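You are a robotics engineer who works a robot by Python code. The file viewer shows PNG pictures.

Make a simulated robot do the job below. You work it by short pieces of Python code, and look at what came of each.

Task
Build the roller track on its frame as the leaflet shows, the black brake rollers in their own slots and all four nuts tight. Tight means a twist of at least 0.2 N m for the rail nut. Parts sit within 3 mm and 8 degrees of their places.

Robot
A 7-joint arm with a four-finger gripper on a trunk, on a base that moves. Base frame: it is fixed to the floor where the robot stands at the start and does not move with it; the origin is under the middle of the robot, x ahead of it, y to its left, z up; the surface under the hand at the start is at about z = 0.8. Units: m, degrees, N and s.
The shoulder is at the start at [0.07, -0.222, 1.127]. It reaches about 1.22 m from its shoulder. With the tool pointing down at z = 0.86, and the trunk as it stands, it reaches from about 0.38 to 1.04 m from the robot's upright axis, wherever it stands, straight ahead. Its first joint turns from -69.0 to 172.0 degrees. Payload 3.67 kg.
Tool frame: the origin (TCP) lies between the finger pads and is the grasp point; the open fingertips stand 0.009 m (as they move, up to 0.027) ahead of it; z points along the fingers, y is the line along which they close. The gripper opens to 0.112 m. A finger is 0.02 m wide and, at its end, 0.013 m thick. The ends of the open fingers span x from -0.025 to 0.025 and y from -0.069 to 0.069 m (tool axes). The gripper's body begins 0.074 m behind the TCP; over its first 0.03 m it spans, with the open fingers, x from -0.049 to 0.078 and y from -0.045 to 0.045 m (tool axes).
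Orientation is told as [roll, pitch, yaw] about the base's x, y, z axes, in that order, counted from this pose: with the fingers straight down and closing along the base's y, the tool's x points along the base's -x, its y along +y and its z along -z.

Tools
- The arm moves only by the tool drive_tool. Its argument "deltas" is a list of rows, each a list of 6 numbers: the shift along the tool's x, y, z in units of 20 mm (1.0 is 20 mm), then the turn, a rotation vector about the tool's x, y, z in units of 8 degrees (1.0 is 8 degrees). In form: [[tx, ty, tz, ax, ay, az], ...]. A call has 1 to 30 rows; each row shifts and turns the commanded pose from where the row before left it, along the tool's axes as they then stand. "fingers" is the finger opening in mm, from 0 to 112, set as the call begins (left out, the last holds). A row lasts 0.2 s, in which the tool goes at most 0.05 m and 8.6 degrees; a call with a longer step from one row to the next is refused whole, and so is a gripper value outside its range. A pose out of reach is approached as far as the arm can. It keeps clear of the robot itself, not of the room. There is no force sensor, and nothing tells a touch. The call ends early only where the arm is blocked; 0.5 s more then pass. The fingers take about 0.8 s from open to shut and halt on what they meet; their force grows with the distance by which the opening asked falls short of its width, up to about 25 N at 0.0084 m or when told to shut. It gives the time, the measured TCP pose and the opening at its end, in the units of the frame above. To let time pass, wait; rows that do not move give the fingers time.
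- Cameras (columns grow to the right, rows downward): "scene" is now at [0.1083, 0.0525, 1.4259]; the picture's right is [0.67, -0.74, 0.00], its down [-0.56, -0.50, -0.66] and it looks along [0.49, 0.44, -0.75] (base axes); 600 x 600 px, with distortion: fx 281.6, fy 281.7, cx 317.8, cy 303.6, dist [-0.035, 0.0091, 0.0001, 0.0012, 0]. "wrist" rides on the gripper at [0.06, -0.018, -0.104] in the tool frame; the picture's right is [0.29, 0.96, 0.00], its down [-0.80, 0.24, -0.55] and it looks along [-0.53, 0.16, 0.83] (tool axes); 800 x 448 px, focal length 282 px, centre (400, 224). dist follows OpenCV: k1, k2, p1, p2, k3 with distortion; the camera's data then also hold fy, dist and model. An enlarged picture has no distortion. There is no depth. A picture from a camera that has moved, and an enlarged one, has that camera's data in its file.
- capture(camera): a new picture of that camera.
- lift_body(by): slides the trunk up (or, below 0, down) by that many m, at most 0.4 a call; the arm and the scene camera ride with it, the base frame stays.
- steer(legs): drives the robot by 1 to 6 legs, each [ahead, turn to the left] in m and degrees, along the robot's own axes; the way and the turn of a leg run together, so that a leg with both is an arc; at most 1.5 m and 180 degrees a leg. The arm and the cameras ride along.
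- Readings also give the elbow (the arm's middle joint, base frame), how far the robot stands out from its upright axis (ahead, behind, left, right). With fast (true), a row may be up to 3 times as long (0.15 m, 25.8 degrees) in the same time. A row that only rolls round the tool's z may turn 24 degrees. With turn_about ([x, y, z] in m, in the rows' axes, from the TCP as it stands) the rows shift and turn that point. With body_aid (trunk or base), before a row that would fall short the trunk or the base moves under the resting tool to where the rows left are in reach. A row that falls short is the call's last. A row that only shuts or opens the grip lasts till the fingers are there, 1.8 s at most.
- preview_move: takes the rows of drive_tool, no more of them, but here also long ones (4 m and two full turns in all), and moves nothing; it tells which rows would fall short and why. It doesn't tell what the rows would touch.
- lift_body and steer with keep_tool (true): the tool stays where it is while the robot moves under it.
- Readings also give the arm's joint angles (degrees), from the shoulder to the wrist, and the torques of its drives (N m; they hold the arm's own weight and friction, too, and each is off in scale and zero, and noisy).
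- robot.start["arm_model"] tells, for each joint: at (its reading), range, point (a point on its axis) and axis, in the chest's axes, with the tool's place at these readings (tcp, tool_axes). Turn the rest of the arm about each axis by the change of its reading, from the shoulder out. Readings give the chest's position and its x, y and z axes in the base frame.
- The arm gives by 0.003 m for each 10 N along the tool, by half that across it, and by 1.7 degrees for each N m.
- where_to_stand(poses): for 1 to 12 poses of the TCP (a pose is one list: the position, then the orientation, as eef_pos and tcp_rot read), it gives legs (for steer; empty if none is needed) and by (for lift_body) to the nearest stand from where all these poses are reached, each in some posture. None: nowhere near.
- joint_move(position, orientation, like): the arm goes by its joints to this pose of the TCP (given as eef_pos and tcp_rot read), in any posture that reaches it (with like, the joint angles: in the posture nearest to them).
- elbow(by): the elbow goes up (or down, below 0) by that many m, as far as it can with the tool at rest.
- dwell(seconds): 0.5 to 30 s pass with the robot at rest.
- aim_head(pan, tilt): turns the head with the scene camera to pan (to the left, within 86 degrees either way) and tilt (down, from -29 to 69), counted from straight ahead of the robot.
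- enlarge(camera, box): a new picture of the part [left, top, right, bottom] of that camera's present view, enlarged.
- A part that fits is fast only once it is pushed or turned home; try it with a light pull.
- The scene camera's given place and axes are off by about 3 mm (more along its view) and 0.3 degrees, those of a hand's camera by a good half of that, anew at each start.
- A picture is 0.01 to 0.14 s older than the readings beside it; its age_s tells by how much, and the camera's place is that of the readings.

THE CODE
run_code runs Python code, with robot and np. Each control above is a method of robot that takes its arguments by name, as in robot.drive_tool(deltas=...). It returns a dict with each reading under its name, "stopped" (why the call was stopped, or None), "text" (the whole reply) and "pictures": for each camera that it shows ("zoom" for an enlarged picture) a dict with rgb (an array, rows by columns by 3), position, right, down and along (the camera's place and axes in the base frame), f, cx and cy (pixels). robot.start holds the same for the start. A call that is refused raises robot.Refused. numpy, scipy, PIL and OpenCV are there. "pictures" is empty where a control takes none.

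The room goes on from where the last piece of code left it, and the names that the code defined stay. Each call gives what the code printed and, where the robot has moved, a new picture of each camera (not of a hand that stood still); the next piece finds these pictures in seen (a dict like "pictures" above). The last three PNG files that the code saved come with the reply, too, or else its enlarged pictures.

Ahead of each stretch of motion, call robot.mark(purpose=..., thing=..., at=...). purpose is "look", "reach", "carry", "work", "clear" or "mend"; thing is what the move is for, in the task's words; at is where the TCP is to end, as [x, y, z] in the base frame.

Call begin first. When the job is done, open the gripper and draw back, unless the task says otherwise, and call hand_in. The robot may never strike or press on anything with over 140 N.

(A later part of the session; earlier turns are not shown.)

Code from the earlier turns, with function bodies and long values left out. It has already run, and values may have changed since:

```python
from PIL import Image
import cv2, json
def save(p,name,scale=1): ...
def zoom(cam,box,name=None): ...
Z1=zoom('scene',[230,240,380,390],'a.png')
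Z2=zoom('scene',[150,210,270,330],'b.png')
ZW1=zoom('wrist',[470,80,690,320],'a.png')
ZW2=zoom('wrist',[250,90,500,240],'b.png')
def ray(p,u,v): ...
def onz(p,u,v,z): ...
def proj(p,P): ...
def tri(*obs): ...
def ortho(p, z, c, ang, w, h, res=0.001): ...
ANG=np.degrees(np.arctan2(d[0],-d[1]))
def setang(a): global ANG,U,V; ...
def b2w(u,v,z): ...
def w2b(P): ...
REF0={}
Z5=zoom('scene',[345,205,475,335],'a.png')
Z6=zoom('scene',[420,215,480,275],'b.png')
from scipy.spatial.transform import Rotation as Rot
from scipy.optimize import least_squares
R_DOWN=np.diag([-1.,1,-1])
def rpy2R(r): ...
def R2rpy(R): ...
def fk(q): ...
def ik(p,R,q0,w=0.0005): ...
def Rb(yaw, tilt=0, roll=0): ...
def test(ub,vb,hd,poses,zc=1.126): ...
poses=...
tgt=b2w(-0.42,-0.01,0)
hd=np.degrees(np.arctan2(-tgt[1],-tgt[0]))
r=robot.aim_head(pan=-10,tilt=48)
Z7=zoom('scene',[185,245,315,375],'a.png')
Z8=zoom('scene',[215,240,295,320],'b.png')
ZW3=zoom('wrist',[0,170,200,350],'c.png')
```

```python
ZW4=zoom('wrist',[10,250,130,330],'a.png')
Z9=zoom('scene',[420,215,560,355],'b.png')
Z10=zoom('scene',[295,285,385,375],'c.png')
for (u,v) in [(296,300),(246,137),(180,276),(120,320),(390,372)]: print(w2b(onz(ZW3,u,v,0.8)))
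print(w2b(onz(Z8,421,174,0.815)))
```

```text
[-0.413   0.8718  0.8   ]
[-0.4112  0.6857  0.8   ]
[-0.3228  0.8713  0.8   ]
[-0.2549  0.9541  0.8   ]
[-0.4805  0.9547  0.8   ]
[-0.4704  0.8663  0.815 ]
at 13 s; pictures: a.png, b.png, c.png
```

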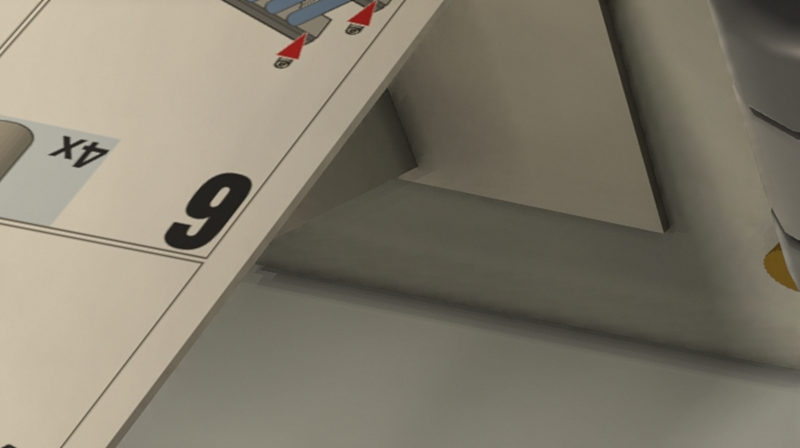

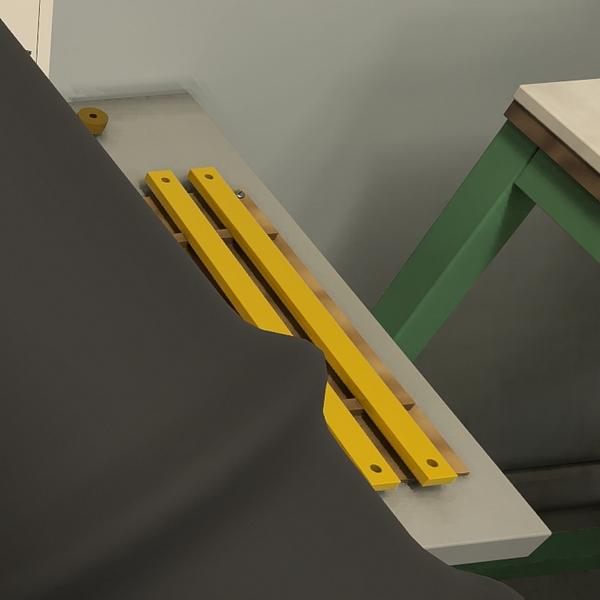

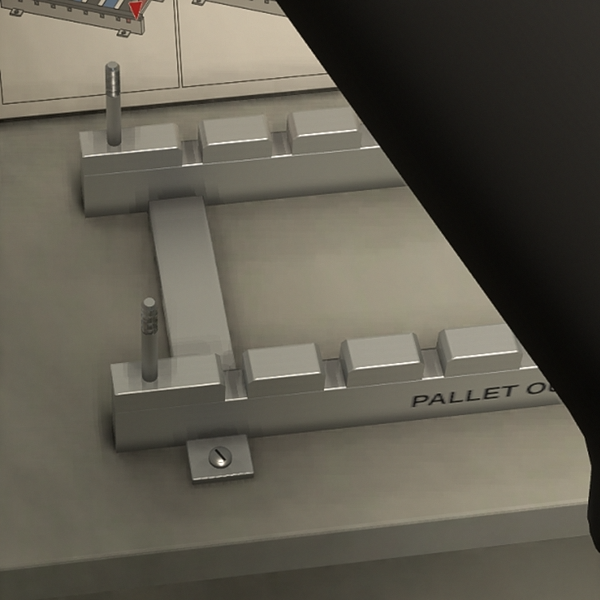

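```python
def tb(*o):
    X,e=tri(*o); return w2b(X).round(4),e
print('NL',tb((Z1,41.5,237),(ZW2,655.5,160),(Z5,317,474),(Z10,149,302)))
print('FL',tb((Z1,125,122),(ZW2,648,388),(Z5,476,407),(Z10,112,65),(ZW3,9,118)))
print('screw',tb((Z1,84,341),(ZW2,576.5,80),(Z10,220,457)))
print('sp1',tb((Z1,77,151.5),(ZW2,739,346),(Z5,394,405),(Z8,556,510),(ZW3,237,117)))
print('sp2',tb((Z2,142,311),(ZW1,508,159),(Z5,130,230),(Z7,89,396)))
Z11=zoom('scene',[210,305,280,375],'a.png')
Z12=zoom('scene',[215,268,275,328],'b.png')
Z13=zoom('scene',[215,245,285,285],'c.png')
```

```text
NL (array([-0.3607,  0.5133,  0.8878]), [0.97, 0.96, 1.12, 0.9])
FL (array([-0.3604,  0.6315,  0.8856]), [0.88, 0.53, 1.71, 2.08, 3.28])
screw (array([-0.3355,  0.4961,  0.8077]), [0.09, 0.93, 0.89])
sp1 (array([-0.4247,  0.6525,  0.8182]), [0.49, 0.36, 1.9, 1.96, 2.54])
sp2 (array([-0.6553,  0.5999,  0.8208]), [0.9, 0.81, 1.51, 0.47])
at 13 s; pictures: a.png, b.png, c.png
```

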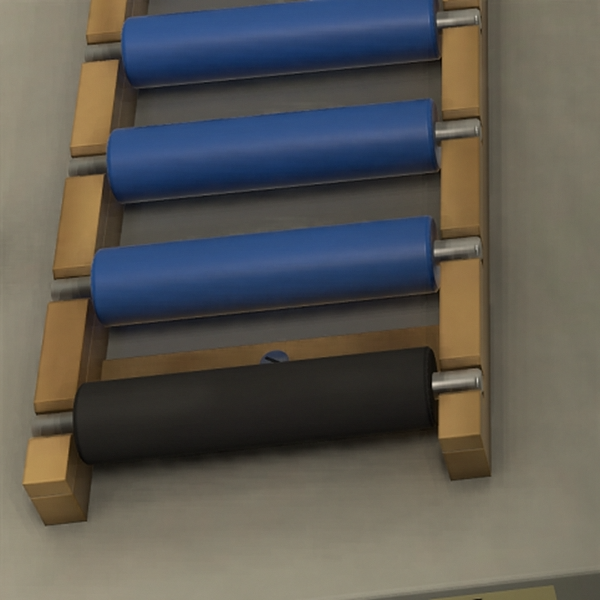

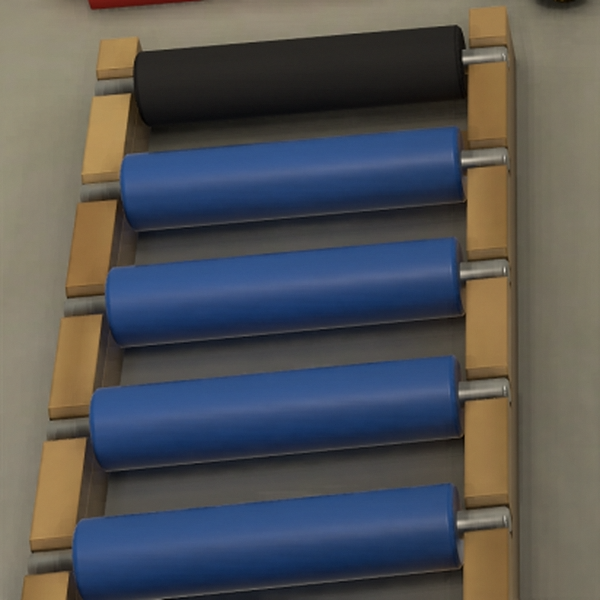

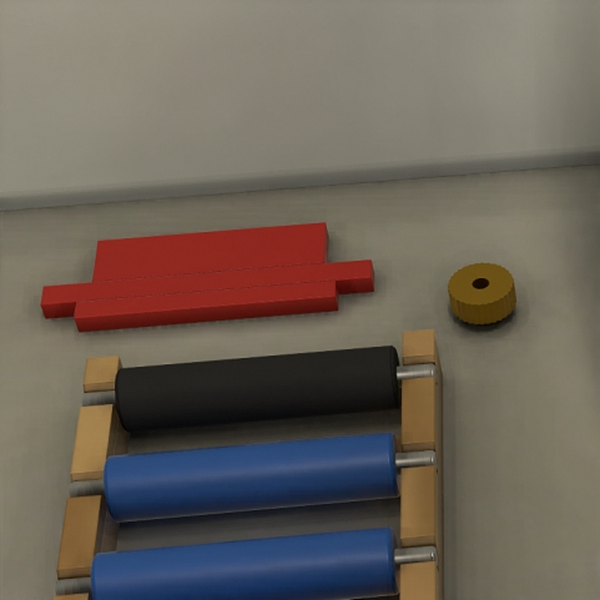

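```python
OBS=[]
def add(p,cam,**pts):
    p['cam']=cam
    for n,(u,v) in pts.items(): OBS.append((p,n,u,v))
add(Z1,'s',NL=(41.5,237),FL=(125,122),FR=(534.5,226),screw=(84,341),sp1=(77,151.5),lbl=(110,143))
add(Z2,'s',sp2=(142,311),bscrew=(195,203),sp1=(496.5,341.5),NL=(452,446),FL=(554,305),screw=(505,574),a0=(287,457),a1=(332,403),a2=(376,352),a3=(415,303))
add(ZW1,'w',sp2=(508,159),bscrew=(508,261),sp1=(229,234),screw=(128,68),a0=(328,83),a1=(318,142),a2=(308,193))
add(ZW2,'w',NL=(655.5,160),FL=(648,388),FR=(77,433),screw=(576.5,80),sp1=(739,346))
add(Z5,'s',NL=(317,474),FL=(476,407),sp1=(394,405),sp2=(130,230),bscrew=(213,167),a0=(168,399),a1=(229,379),a2=(286,357),a3=(341,335))
add(Z7,'s',sp2=(89,396),sp1=(483,291),bscrew=(40,271),FL=(586,231))
add(Z8,'s',sp1=(556,510),nut3=(421,174))
add(Z10,'s',NL=(149,302),FL=(112,65),screw=(220,457))
add(Z11,'s',a0=(481,380),a1=(480,248),a2=(479,128),a3=(479,17))
add(ZW3,'w',FL=(9,118),sp1=(237,117))
CAL={'s':np.zeros(6),'w':np.zeros(6)}
def corr(p,c=None,extra=None):
    c=CAL[p['cam']] if c is None else c
    if extra is not None: c=c+extra
    M=np.stack([p['right'],p['down'],p['along']],1); u_,s_,vt=np.linalg.svd(M); M=u_@vt
    M2=M@Rot.from_rotvec(np.radians(c[3:])).as_matrix()
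    q=dict(p); q['position']=np.array(p['position'])+M@c[:3]/1000; q['right'],q['down'],q['along']=M2.T
    return q
def bundle(verbose=True,priors=None):
    names=sorted(set(o[1] for o in OBS)); 
    key=lambda p:(p['cam'],)+tuple(np.round(p['position'],4))+tuple(np.round(p['along'],4))
    shots=sorted(set(key(o[0]) for o in OBS))
    names=[n for n in names if len(set(key(o[0]) for o in OBS if o[1]==n))>1]
    X0=np.array([tri(*[(corr(o[0]),o[2],o[3]) for o in OBS if o[1]==n])[0] for n in names])
    pics={}
    for o in OBS:
        if o[1] in names: pics.setdefault(id(o[0]),(o[0],[]))[1].append((names.index(o[1]),o[2],o[3]))
    ns=len(shots)
    def f(x,show=False):
        cs={'s':x[:6],'w':x[6:12]}; ex=x[12:12+6*ns].reshape(ns,6); X=x[12+6*ns:].reshape(-1,3)/1000; r=[]
        for p,l in pics.values():
            l=np.array(l); q=corr(p,cs[p['cam']],ex[shots.index(key(p))]); e=(proj(q,X[l[:,0].astype(int)])-l[:,1:])
            r.append(e.ravel()/1.2)
            if show: print(p['cam'],{names[int(i)]:tuple(k.round(1)) for i,k in zip(l[:,0],e) if np.abs(k).max()>2})
        r.append(x[:6]/[2,2,4,.3,.3,.3]); r.append(x[6:12]/[1.2,1.2,2.5,.18,.18,.18]); r.append((ex/[.25,.25,.25,.04,.04,.04]).ravel())
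        if priors: r.append(np.array(priors({n:X[i] for i,n in enumerate(names)})))
        return np.concatenate(r)
    s=least_squares(f,np.r_[CAL['s'],CAL['w'],np.zeros(6*ns),X0.ravel()*1000],loss='soft_l1',f_scale=2)
    CAL['s']=s.x[:6];CAL['w']=s.x[6:12]
    X=s.x[12+6*ns:].reshape(-1,3)/1000
    if verbose:
        f(s.x,True); print(CAL,'cost',s.cost)
        for n,P in zip(names,X): print(n,w2b(P))
    return dict(zip(names,X))
PT=bundle()
```

```text
s {}
s {'a0': (np.float64(-2.2), np.float64(1.4))}
w {}
w {}
s {'a0': (np.float64(1.0), np.float64(2.6))}
s {}
s {}
s {}
s {}
w {}
{'s': array([-0.4566,  0.1381, -0.4641, -0.188 , -0.0465, -0.0057]), 'w': array([-0.487 , -0.7386, -2.2957,  0.1023, -0.0086, -0.1474])} cost 14.682946768234702
FL [-0.3603  0.6291  0.8857]
FR [-0.0606  0.628   0.8861]
NL [-0.3612  0.5122  0.8852]
a0 [-0.4914  0.5172  0.8206]
a1 [-0.4913  0.5659  0.8198]
a2 [-0.4912  0.6144  0.8191]
a3 [-0.4906  0.6615  0.8205]
bscrew [-0.7081  0.7168  0.8043]
screw [-0.3362  0.494   0.8058]
sp1 [-0.4243  0.6498  0.8181]
sp2 [-0.6576  0.5992  0.8169]
at 13 s; pictures: none, as the robot has not moved
```

```python
def oz(p,u,v,z): return w2b(onz(corr(p),u,v,z)).round(4)
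def ov(p,u,v,vb):
    o,d=ray(corr(p),u,v); return w2b(o+d*(vb-o@V)/(d@V)).round(4)
def ou(p,u,v,ub):
    o,d=ray(corr(p),u,v); return w2b(o+d*(ub-o@U)/(d@U)).round(4)
for p in (Z12,Z13,Z6): p['cam']='s'
for p in REF0.values(): p['cam']='s'
print('left ends',[oz(Z11,*q,0.82) for q in [(30,428),(50,290),(67,166),(84,53)]])
print('left ends',[oz(Z12,*q,0.82) for q in [(27,563),(47,430),(64,306),(80,193),(96,88)]])
print('right ends',[oz(Z12,*q,0.82) for q in [(509,518),(508,388),(507,268),(507,156),(506,54)]])
print('body',oz(Z11,93,286,0.82),oz(Z11,438,252,0.82))
o,d1=ray(corr(Z11),260,232);o,d2=ray(corr(Z11),268,310); print('dia',np.linalg.norm(d1-d2)*np.linalg.norm(o-b2w(-0.56,0.566,0.82)))
o,d1=ray(corr(Z11),455,239);o,d2=ray(corr(Z11),456,260); print('axle dia',np.linalg.norm(d1-d2)*np.linalg.norm(o-b2w(-0.5,0.566,0.82)))
print('stud base',ov(Z10,150,378,0.5122),ov(Z10,113,143,0.629))
print('near rail corners',[oz(Z10,*q,0.836) for q in [(111,366),(113,395),(219,354),(222,383),(243,350),(246,380),(315,343),(322,373),(340,340),(345,370),(413,333),(423,362),(438,330),(446,360)]])
print('front face', [ov(Z10,*q,0.5025) for q in [(113,395),(116,451),(226,401),(245,399)]])
save(REF0['fl'],'a.png');save(REF0['fr'],'b.png')
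```

```text
left ends [array([-0.6227,  0.5184,  0.82  ]), array([-0.6222,  0.5675,  0.82  ]), array([-0.622 ,  0.6159,  0.82  ]), array([-0.6214,  0.6636,  0.82  ])]
left ends [array([-0.6217,  0.6157,  0.82  ]), array([-0.6211,  0.6637,  0.82  ]), array([-0.6209,  0.7123,  0.82  ]), array([-0.6205,  0.7602,  0.82  ]), array([-0.6198,  0.808 ,  0.82  ])]
right ends [array([-0.4908,  0.614 ,  0.82  ]), array([-0.4906,  0.6623,  0.82  ]), array([-0.4904,  0.7106,  0.82  ]), array([-0.49  ,  0.7592,  0.82  ]), array([-0.4899,  0.8069,  0.82  ])]
body [-0.6093  0.5673  0.82  ] [-0.5041  0.5662  0.82  ]
dia 0.02415576565238605
axle dia 0.006513196242870531
stud base [-0.3607  0.5122  0.8375] [-0.3607  0.629   0.8396]
near rail corners [array([-0.3745,  0.5205,  0.836 ]), array([-0.3753,  0.5075,  0.836 ]), array([-0.333 ,  0.5206,  0.836 ]), array([-0.3339,  0.5074,  0.836 ]), array([-0.3236,  0.5212,  0.836 ]), array([-0.3247,  0.5075,  0.836 ]), array([-0.2957,  0.5207,  0.836 ]), array([-0.2957,  0.5068,  0.836 ]), array([-0.286 ,  0.5208,  0.836 ]), array([-0.2868,  0.507 ,  0.836 ]), array([-0.2575,  0.5203,  0.836 ]), array([-0.2567,  0.5067,  0.836 ]), array([-0.2476,  0.5204,  0.836 ]), array([-0.2478,  0.5064,  0.836 ])]
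front face [array([-0.3757,  0.5025,  0.8435]), array([-0.3752,  0.5025,  0.8048]), array([-0.333 ,  0.5025,  0.8309]), array([-0.3258,  0.5025,  0.8308])]
at 13 s; pictures: a.png, b.png
```

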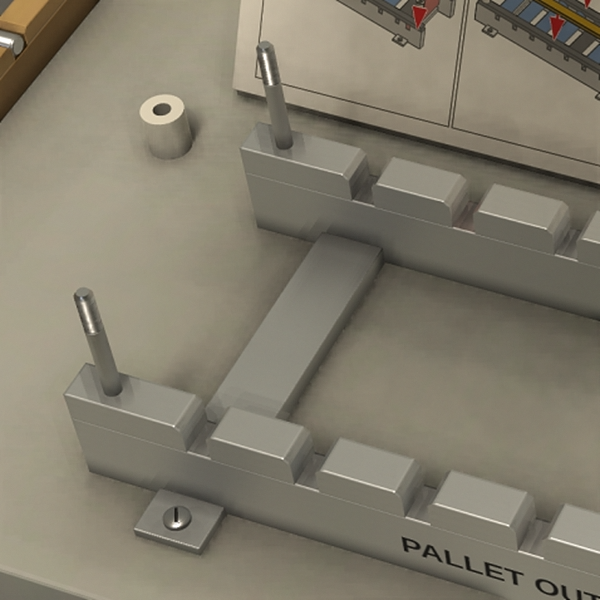

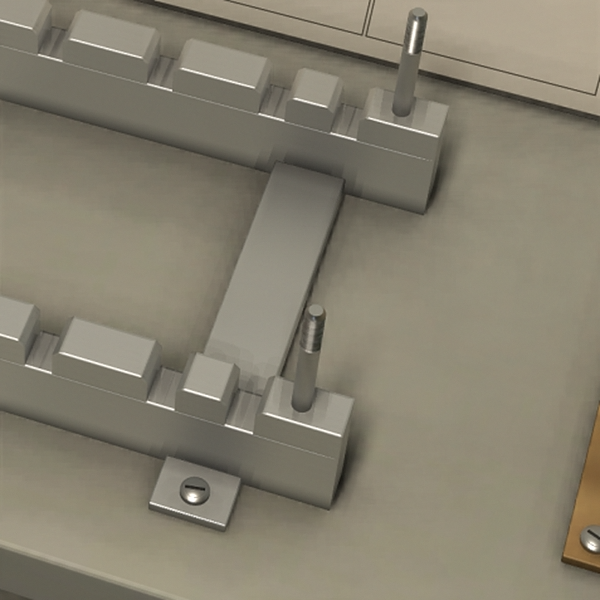

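```python
setang(22.25)
for n,P in PT.items(): print(n,w2b(P))
ST={'r':r}
def upd(r):
    ST['r']=r; return r
def cur():
    r=ST['r']; return np.array(r['eef_pos'],float), rpy2R(r['tcp_rot'])
def plan(wps,p0=None,R0=None,blend=0.04,vmax=0.045,amax=8.0,vend=0.006,vstart=0.012,acc=0.012):
    # wps: list of (pos_world,R); returns poses, one per row, corners rounded, eased at both ends
    if p0 is None: p0,R0=cur()
    P=[p0]+[np.array(w[0],float) for w in wps]; Rs=[R0]+[w[1] for w in wps]
    L=[max(np.linalg.norm(P[i+1]-P[i]),np.degrees(Rot.from_matrix(Rs[i].T@Rs[i+1]).magnitude())/amax*vmax,1e-6) for i in range(len(wps))]
    S=np.r_[0,np.cumsum(L)]
    bl=blend if hasattr(blend,'__len__') else [blend]*(len(wps)-1)
    def lin(s):
        i=min(max(np.searchsorted(S,s,side='right')-1,0),len(L)-1); t=(s-S[i])/L[i]
        return P[i]+(P[i+1]-P[i])*t, Rs[i]@Rot.from_rotvec(Rot.from_matrix(Rs[i].T@Rs[i+1]).as_rotvec()*t).as_matrix()
    def mix(a,b,t): return a[0]+(b[0]-a[0])*t, a[1]@Rot.from_rotvec(Rot.from_matrix(a[1].T@b[1]).as_rotvec()*t).as_matrix()
    def at(s):
        for i in range(1,len(S)-1):
            b=min(bl[i-1],L[i-1]*0.5,L[i]*0.5)
            if b>0 and abs(s-S[i])<b:
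                t=(s-S[i]+b)/(2*b); c=(P[i],Rs[i])
                return mix(mix(lin(S[i]-b),c,t),mix(c,lin(S[i]+b),t),t)
        return lin(s)
    T=S[-1]; n=1
    while True:
        v=np.minimum(np.minimum(vstart+acc*np.arange(n),vend+acc*np.arange(n)[::-1]*np.minimum(1,0.4+0.2*np.arange(n)[::-1])),vmax)
        if v.sum()>=T: break
        n+=1
    ss=np.cumsum(v)*T/v.sum()
    return [at(min(s,T)) for s in ss]
def torows(poses,p0,R0):
    rows=[]
    for p,R in poses:
        rows.append([float(x) for x in np.r_[R0.T@(p-p0)/0.02,np.degrees(Rot.from_matrix(R0.T@R).as_rotvec())/8]]); p0,R0=p,R
    return rows
def status():
    r=ST['r']; p,R=cur(); e=Rot.from_matrix(rpy2R([0,0,ANG]).T@R)
    rp=Rot.from_matrix(Rot.from_euler('z',-ANG,degrees=True).as_matrix()@R@R_DOWN.T).as_euler('xyz',degrees=True)
    print('t',r['clock'],'b',w2b(p).round(4),'rpy_b',rp.round(2),'open',r['opening'],'q',r['joint angles'],'stop',r['stopped'])
def go(wps,fingers=None,pre=False,start=None,quiet=False,**k):
    p0,R0=cur() if start is None else start
    rows=torows(plan(wps,p0,R0,**k),p0,R0)
    if pre:
        for i in range(0,1): print(len(rows),robot.preview_move(deltas=rows[:30])['text'])
        return
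    for i in range(0,len(rows),30):
        a=dict(deltas=rows[i:i+30])
        if fingers is not None and i==0: a['fingers']=float(fingers)
        r=upd(robot.drive_tool(**a))
        if r['stopped']: print('STOPPED',r['text']); break
    ST['cmd']=(np.array(wps[-1][0],float),wps[-1][1])
    if not quiet: status()
    return r
def grip(mm,n=1):
    r=upd(robot.drive_tool(deltas=[[0]*6]*n,fingers=float(mm))); status(); return r
def mark(p,t,at): robot.mark(purpose=p,thing=t,at=[round(float(x),4) for x in at])
print('left ends',[oz(Z11,*q,0.82) for q in [(30,428),(50,290),(67,166),(84,53)]])
go([(b2w(-0.553,0.569,0.92),Rb(-90))],pre=True)
```

```text
FL [-0.3639  0.627   0.8857]
FR [-0.0642  0.6276  0.8861]
NL [-0.3642  0.5101  0.8852]
a0 [-0.4944  0.5144  0.8206]
a1 [-0.4945  0.5631  0.8198]
a2 [-0.4947  0.6115  0.8191]
a3 [-0.4944  0.6586  0.8205]
bscrew [-0.7122  0.7127  0.8043]
screw [-0.339   0.4921  0.8058]
sp1 [-0.428   0.6473  0.8181]
sp2 [-0.6611  0.5954  0.8169]
left ends [array([-0.6257,  0.5148,  0.82  ]), array([-0.6255,  0.5639,  0.82  ]), array([-0.6256,  0.6123,  0.82  ]), array([-0.6252,  0.6601,  0.82  ])]
16 every row is in reach
at 13 s; pictures: scene, wrist
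```

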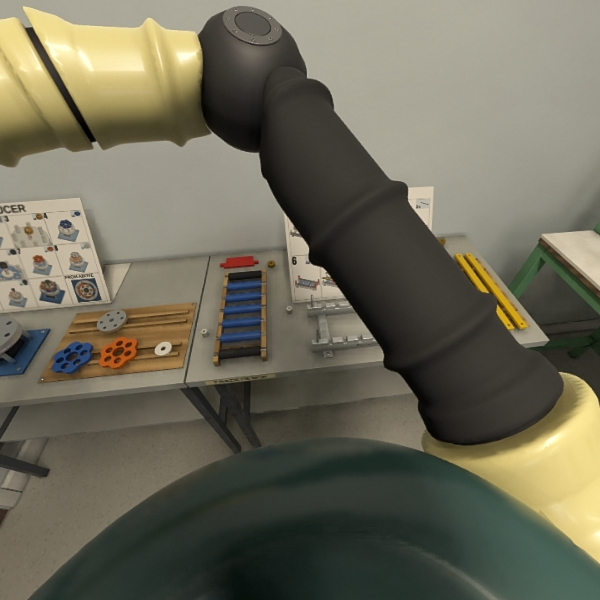

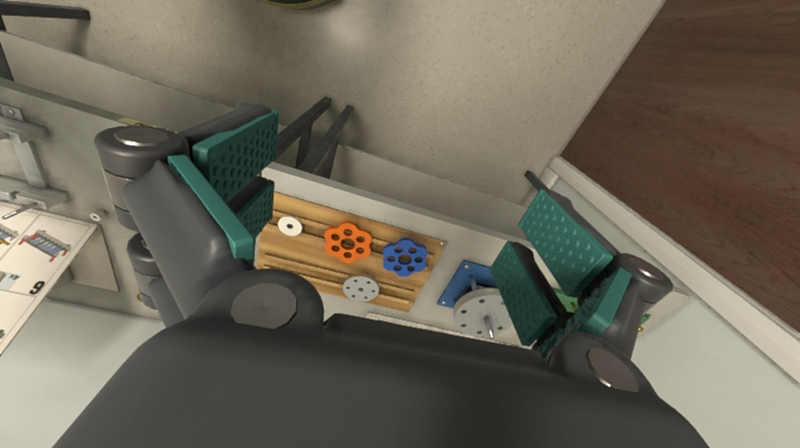

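```python
T=b2w(-0.560,0.5635,0.885)
mark('reach','blue roller',T)
go([(b2w(-0.560,0.5635,0.95),Rb(-90)),(T,Rb(-90))],fingers=36)
print(ST['r']['text'])
```

```text
t 16.7 b [-0.5588  0.5627  0.8848] rpy_b [ -0.1   -0.3  -89.65] open 0.0358 q [111.1, 15.5, 65.6, 113.2, 102.8, 65.9, 2.9] stop None
clock: 16.7
eef_pos: [0.3092, 0.7303, 0.8848]
tcp_rot: [-0.1, -0.3, -67.4]
opening: 0.0358
joint angles: [111.1, 15.5, 65.6, 113.2, 102.8, 65.9, 2.9]
joint torques: [40.87, 0.82, 16.73, -1.89, 0.05, -0.04, -0.22]
elbow: [0.4669, 0.3185, 1.2941]
joints allow a turn about the tool's z of: [210.0, -170.0]
trunk travel left (down, up): [-0.575, 0.265]
robot x, y, heading: [-0.1731, 0.3837, 24.9]
stands out: [0.654, 0.28, 0.3, 0.41]
chest position: [-0.1714, 0.3836, 1.1264]
chest axes: [[0.9068, 0.4215, -0.0002], [-0.4215, 0.9068, 0.0002], [0.0003, 0.0, 1.0]]
head pan, tilt: [-10.0, 48.0]
at 17 s; pictures: scene, wrist
```

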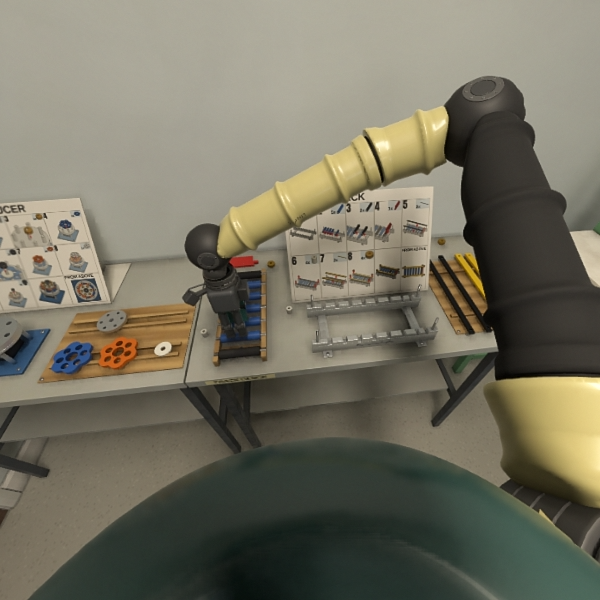

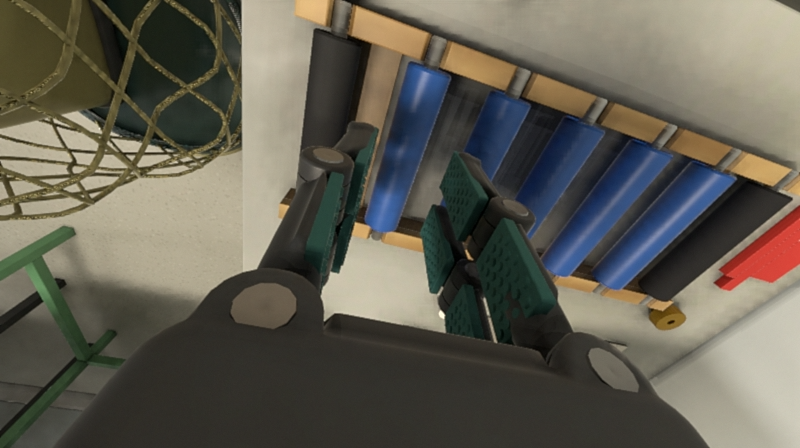

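```python
def zs(cam,box,name=None):
    p=zoom(cam,box,name); p['cam']=cam[0]; p['tcp']=cur(); return p
Z14=zs('scene',[205,290,265,350],'a.png')
ZW5=zs('wrist',[300,110,560,300],'b.png')
Z15=zs('scene',[300,265,445,365],'c.png')
```

```text
at 17 s; pictures: a.png, b.png, c.png
```

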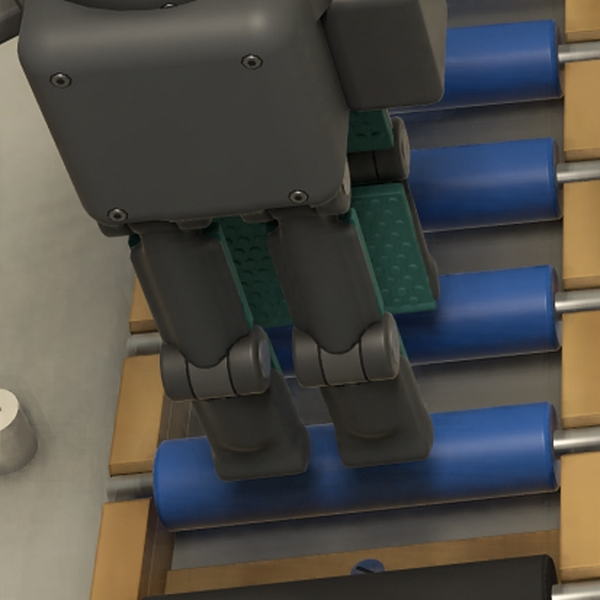

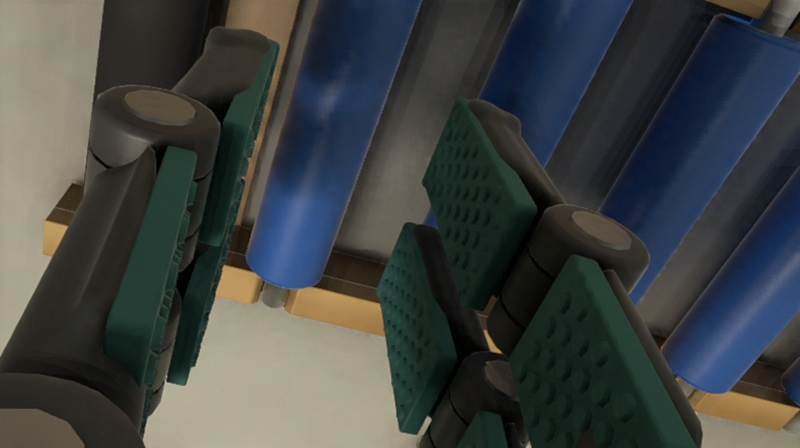

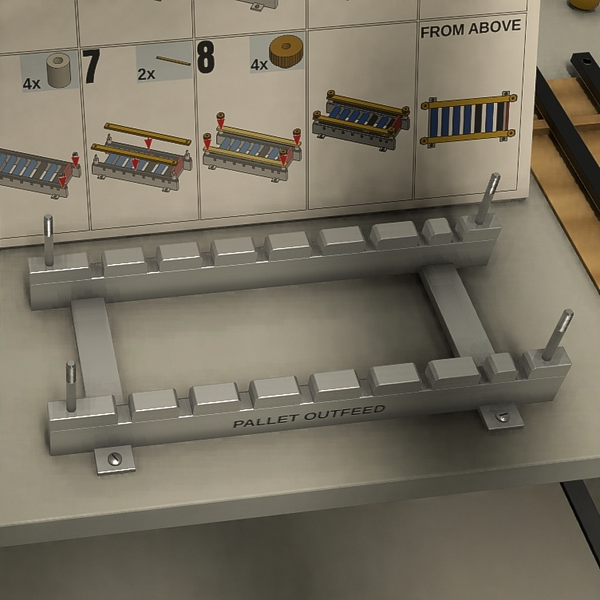

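```python
def toolray(p,u,v):
    o,d=ray(corr(p),u,v); t,R=p['tcp']; return R.T@(o-t),R.T@d
def tool_on(p,u,v,ax,val):
    o,d=toolray(p,u,v); return (o+d*(val-o[ax])/d[ax]).round(4)
for q,x in [((459,99),.025),((423,182),.005),((406,224),-.005),((378,291),-.025)]:
    print(tool_on(ZW5,*q,1,0.0179),tool_on(ZW5,*q,0,x))
print(tool_on(ZW5,279,42,0,0.025),tool_on(ZW5,210,30,0,0.025),tool_on(ZW5,520,120,0,0.025))
print('scene: far finger tip corner',tool_on(Z14,436,309,1,0.0179),tool_on(Z14,436,309,0,-0.025))
ZW6=zs('wrist',[290,0,560,150],'a.png')
ZW7=zs('wrist',[560,130,800,350],'b.png')
Z16=zs('scene',[375,280,445,350],'c.png')
```

```text
[0.029  0.0179 0.0166] [0.025  0.0221 0.0309]
[0.0106 0.0179 0.0173] [0.005  0.0218 0.0306]
[0.0007 0.0179 0.0169] [-0.005   0.0212  0.0281]
[-0.0173  0.0179  0.0168] [-0.025   0.0213  0.0286]
[ 0.025  -0.0169  0.0324] [ 0.025  -0.0302  0.0263] [0.025  0.0356 0.0292]
scene: far finger tip corner [-0.0259  0.0179  0.0248] [-0.025   0.0216  0.0293]
at 17 s; pictures: a.png, b.png, c.png
```

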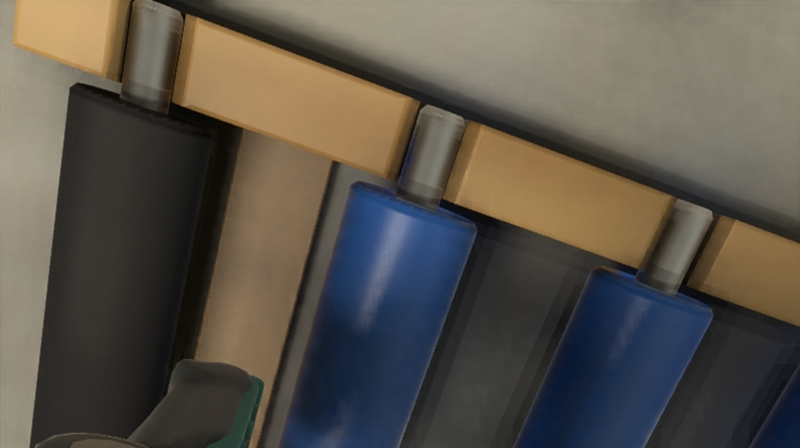

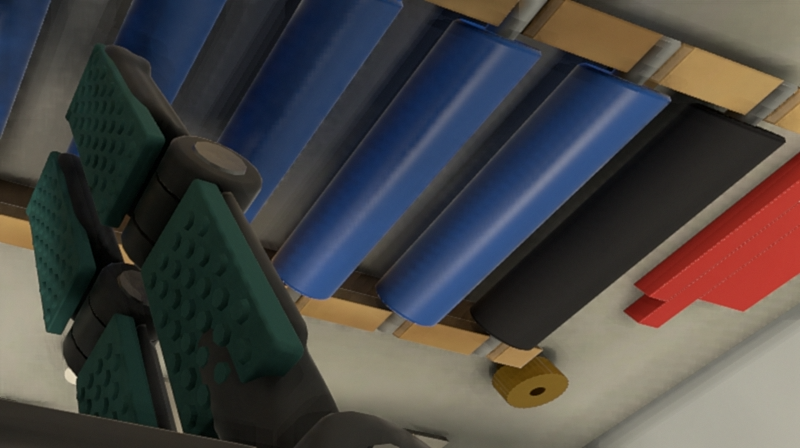

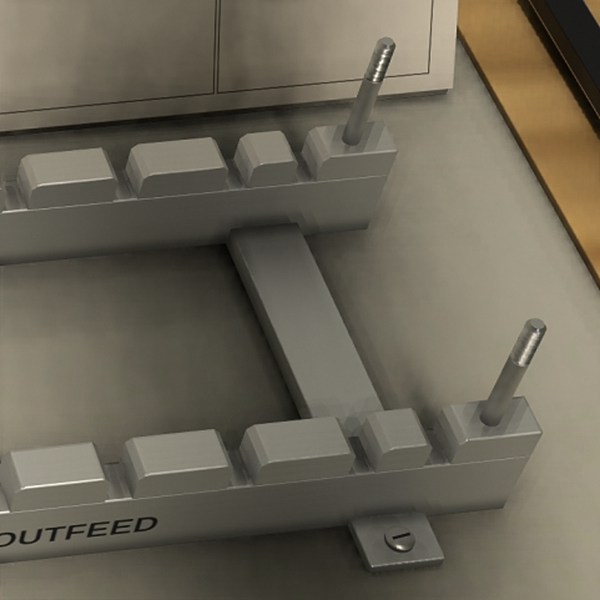

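```python
add(Z16,'s',FR=(386,43),NR=(536,324),screw2=(400,540))
add(REF0['fr'],'s',FR=(418,13),NR=(316,310),screw2=(194,489))
add(REF0['fl'],'s',FL=(265,46),NL=(84,293),screw=(177,516),sp1=(162,109))
add(Z13,'s',nut3=(481,284))
add(ZW7,'w',nut3=(538,391))
add(ZW6,'w',l0=(158,4),l1=(442,110),l2=(695,205))
add(Z11,'s',l0=(32,428),l1=(52,290),l2=(69,166))
PT=bundle()
for q,x in [((459,99),.025),((423,182),.005),((406,224),-.005),((378,291),-.025)]:
    print(tool_on(ZW5,*q,1,0.0179),tool_on(ZW5,*q,0,x))
print(tool_on(ZW5,279,42,0,0.025))
print('roller1 from wrist',oz(ZW6,410,203,0.82),oz(ZW6,364,400,0.82),oz(ZW5,274,300,0.82))
```

```text
s {}
s {'a0': (np.float64(-2.0), np.float64(1.2))}
w {}
w {}
s {'a0': (np.float64(1.1), np.float64(2.9))}
s {}
s {}
s {}
s {}
w {}
s {}
s {}
s {}
s {}
w {}
w {}
{'s': array([ 0.2528,  1.3389, -0.3771, -0.0851, -0.1132, -0.0339]), 'w': array([-0.2359,  0.0543, -1.3458,  0.1642, -0.0287, -0.1405])} cost 21.917654317179338
FL [-0.3643  0.6278  0.8854]
FR [-0.064   0.6286  0.8853]
NL [-0.3645  0.5106  0.8847]
NR [-0.0638  0.5103  0.8857]
a0 [-0.4948  0.5151  0.8199]
a1 [-0.4951  0.5638  0.8193]
a2 [-0.4953  0.6123  0.8185]
a3 [-0.4951  0.6595  0.8201]
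bscrew [-0.7134  0.7137  0.8037]
l0 [-0.6255  0.515   0.8193]
l1 [-0.6256  0.5636  0.8201]
l2 [-0.6257  0.6116  0.8204]
nut3 [-0.4781  0.8616  0.8136]
screw [-0.3393  0.4928  0.8054]
screw2 [-0.089   0.4925  0.8058]
sp1 [-0.4285  0.6481  0.8178]
sp2 [-0.6619  0.5961  0.8163]
[0.0285 0.0179 0.0152] [0.025  0.0216 0.0279]
[0.0104 0.0179 0.016 ] [0.005  0.0216 0.0288]
[0.0006 0.0179 0.0156] [-0.005   0.0211  0.0267]
[-0.0171  0.0179  0.0155] [-0.025   0.0214  0.0276]
[ 0.025  -0.0164  0.0294]
roller1 from wrist [-0.6112  0.5634  0.82  ] [-0.5758  0.5667  0.82  ] [-0.4962  0.565   0.82  ]
at 17 s; pictures: none, as the robot has not moved
```

```python
Wf=dict(seen['wrist']); Wf['cam']='w'; Wf['tcp']=cur()
for x in (0.025,0.027,0.03):
    print(x,'base',tool_on(Wf,264,305,0,x),tool_on(Wf,612,369,0,x),'mid',tool_on(ZW5,160,105,0,x),tool_on(ZW5,602,230,0,x))
a=zs('wrist',[320,110,400,200],'a.png'); b=zs('wrist',[415,135,535,235],'b.png')
print(toolray(Wf,400,224))
```

```text
0.025 base [ 0.025  -0.0263 -0.0773] [ 0.025   0.0336 -0.0768] mid [ 0.025  -0.0299 -0.0176] [ 0.025   0.0369 -0.0177]
0.027 base [ 0.027  -0.0258 -0.0788] [ 0.027   0.0308 -0.0783] mid [ 0.027  -0.0292 -0.0224] [ 0.027   0.0339 -0.0225]
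0.03 base [ 0.03  -0.025 -0.081] [ 0.03    0.0267 -0.0806] mid [ 0.03   -0.0281 -0.0296] [ 0.03    0.0295 -0.0297]
(array([ 0.0613, -0.0168, -0.1046]), array([-0.5274,  0.1578,  0.8348]))
at 17 s; pictures: a.png, b.png
```

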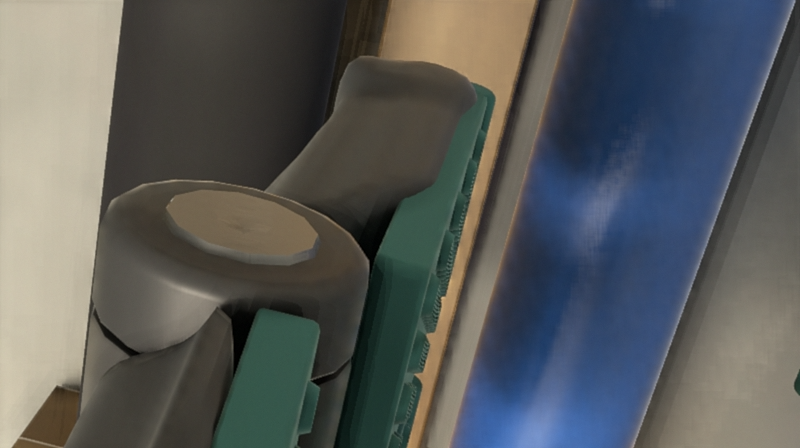

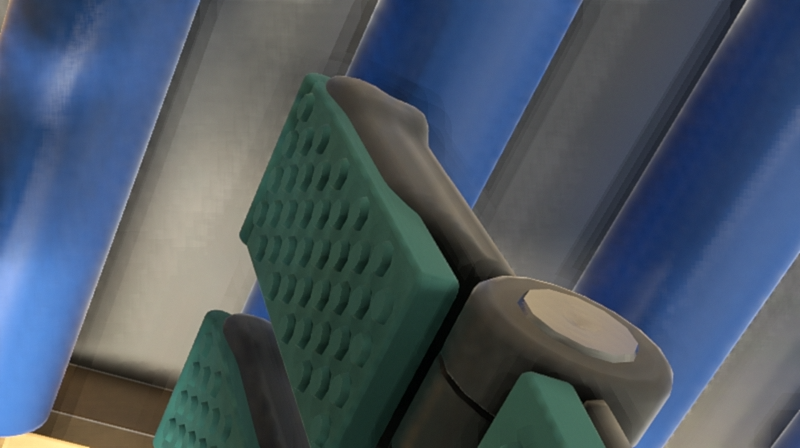

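```python
T=b2w(-0.5603,0.5635,0.843)
mark('reach','blue roller',T)
go([(T,Rb(-90))])
grip(19)
a=zs('wrist',[300,60,560,300],'a.png'); b=zs('scene',[210,305,270,365],'b.png')
```

```text
t 18.6 b [-0.5602  0.566   0.8454] rpy_b [ -0.1    0.3  -90.15] open 0.0358 q [108.7, 14.7, 63.3, 112.8, 99.6, 63.2, 4.6] stop None
t 19.5 b [-0.5592  0.5625  0.8442] rpy_b [  0.3    0.3  -90.15] open 0.0241 q [108.8, 14.6, 63.2, 113.1, 99.2, 63.1, 4.9] stop None
at 19 s; pictures: scene, wrist, a.png, b.png
```

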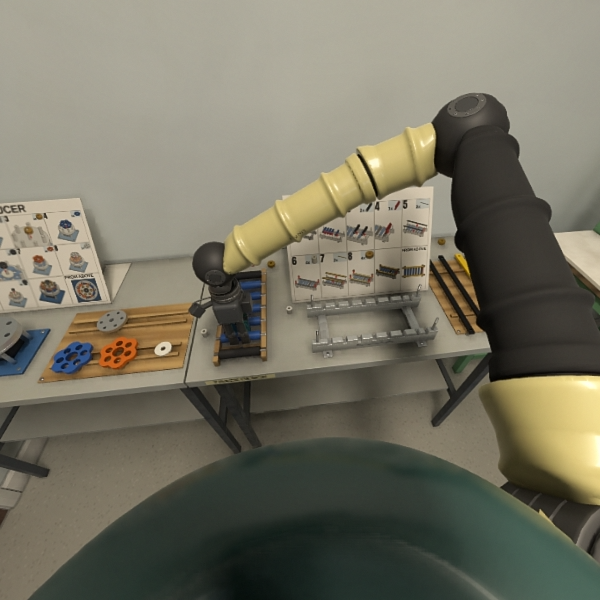

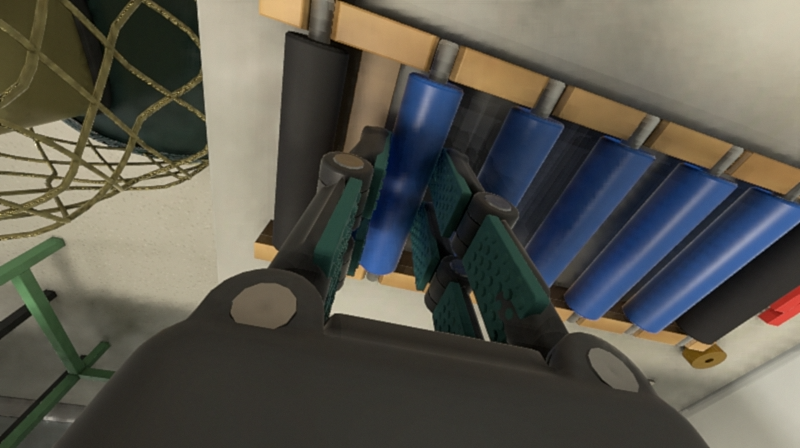

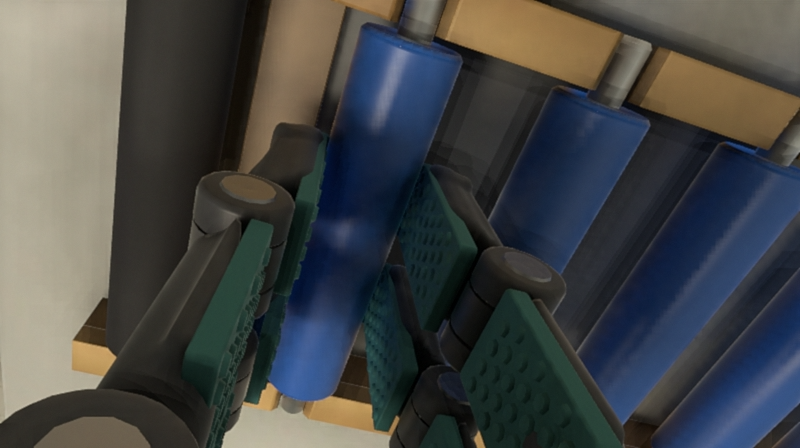

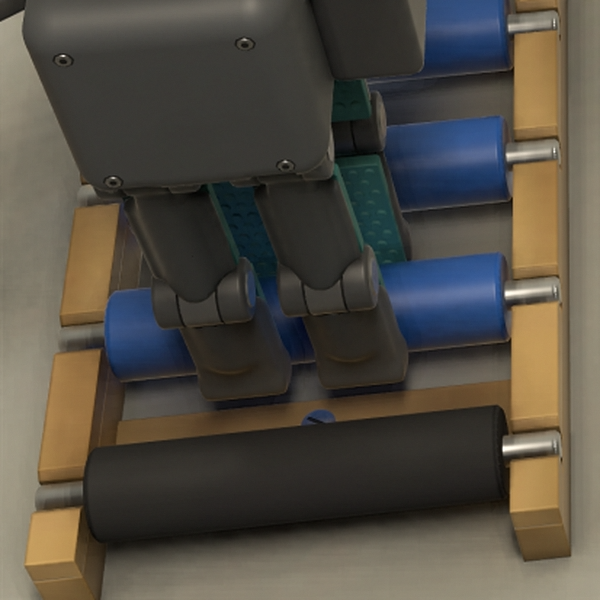

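```python
G1=a
def overlay(p,segs,name,scale=1):
    im=np.ascontiguousarray(p['rgb'].astype(np.uint8)).copy()
    if scale!=1: im=cv2.resize(im,None,fx=scale,fy=scale,interpolation=cv2.INTER_CUBIC)
    q=corr(p)
    for s in segs:
        uv=(proj(q,np.array([b2w(*x) for x in s]))+0.5)*scale-0.5
        cv2.polylines(im,[np.round(uv*16).astype(np.int32)],False,(255,0,0),1,cv2.LINE_AA,4)
    Image.fromarray(im).save(name)
FC=np.array([-0.2142,0.5693])
SL=[FC[0]-0.118+0.038*k for k in range(7)]+[FC[0]+0.1315]
def frame_segs():
    S=[]
    for dv in (-0.059,0.059):
        v=FC[1]+dv
        for du in (-0.15,0.15): S.append([(FC[0]+du,v,0.839),(FC[0]+du,v,0.885)])
        for u in SL:
            S.append([(u-0.004,v-0.007,0.839),(u-0.004,v-0.007,0.828),(u+0.004,v-0.007,0.828),(u+0.004,v-0.007,0.839)])
        S.append([(FC[0]-0.165,v-0.007,0.839),(FC[0]-0.165,v+0.007,0.839),(FC[0]+0.165,v+0.007,0.839),(FC[0]+0.165,v-0.007,0.839)])
    return S
overlay(Z16,frame_segs(),'a.png',1.5);overlay(Z10,frame_segs(),'b.png',1.5);overlay(REF0['fr'],frame_segs(),'c.png',1.5)
```

```text
at 19 s; pictures: a.png, b.png, c.png
```

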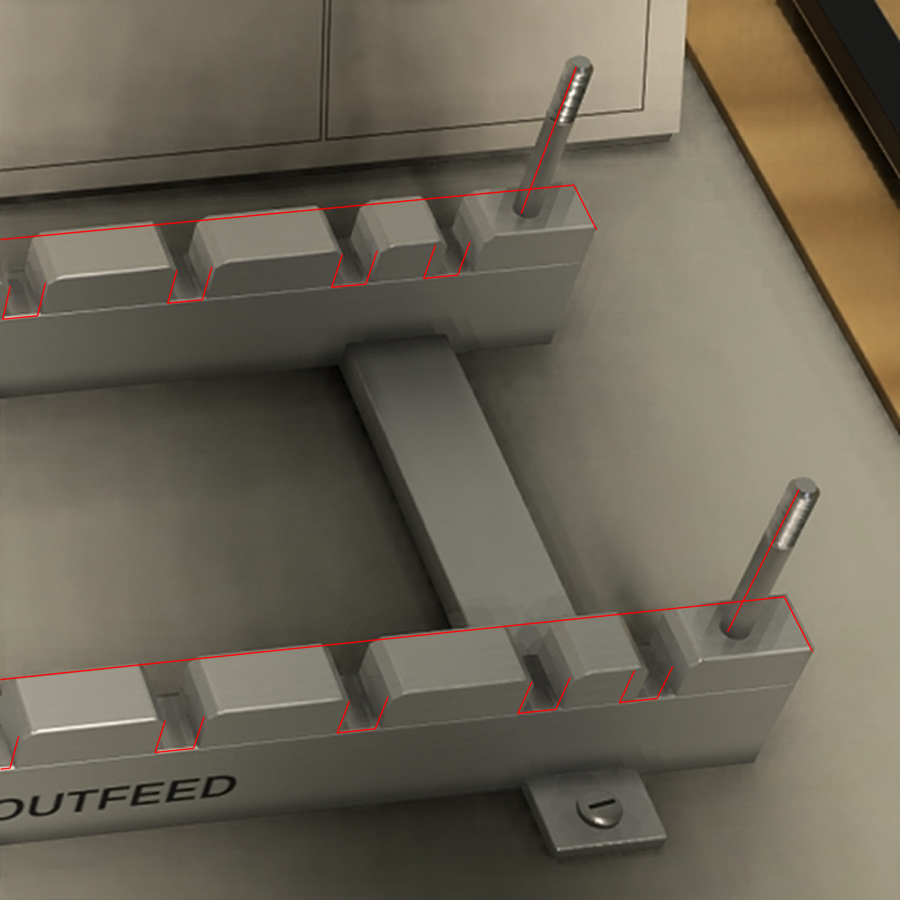

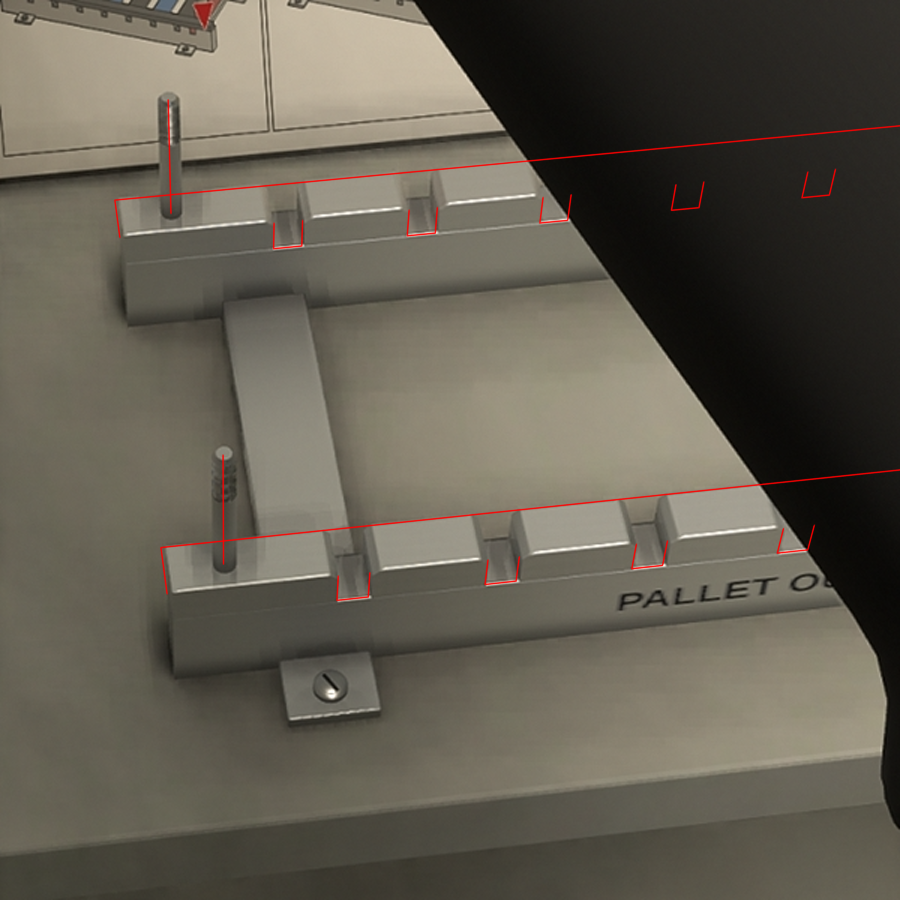

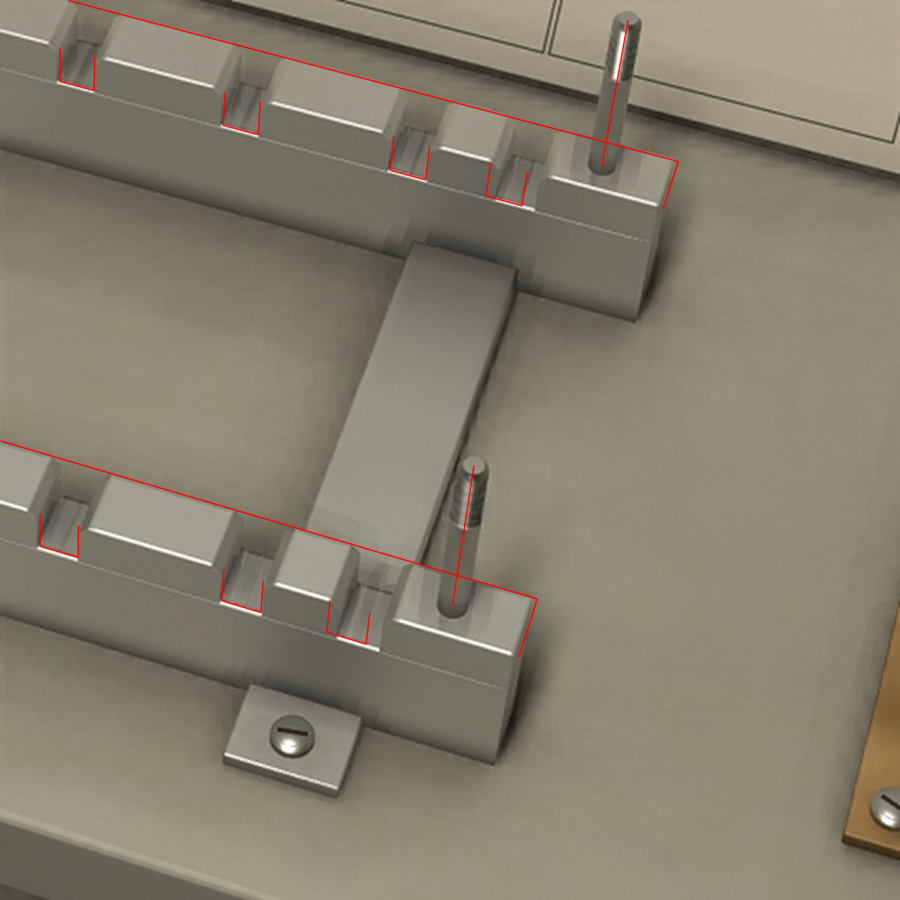

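```python
SL[7]=FC[0]+0.133
p0,R0=cur()
T=b2w(SL[0]+0.001,FC[1]+0.001,0.871)
mark('carry','blue roller',T)
go([(p0+[0,0,0.10],Rb(-90)),(b2w(SL[0]+0.001,FC[1]+0.001,0.955),Rb(0)),(T,Rb(0))],blend=0.04)
H1=zs('wrist',[300,0,560,300],'a.png'); H1s=zs('scene',[295,285,365,355],'b.png')
```

```text
t 23.6 b [-0.333   0.5709  0.8738] rpy_b [-0.2  -0.2  -0.15] open 0.0241 q [106.8, 44.0, 66.7, 125.9, 93.0, 73.9, -98.2] stop None
at 24 s; pictures: scene, wrist, a.png, b.png
```

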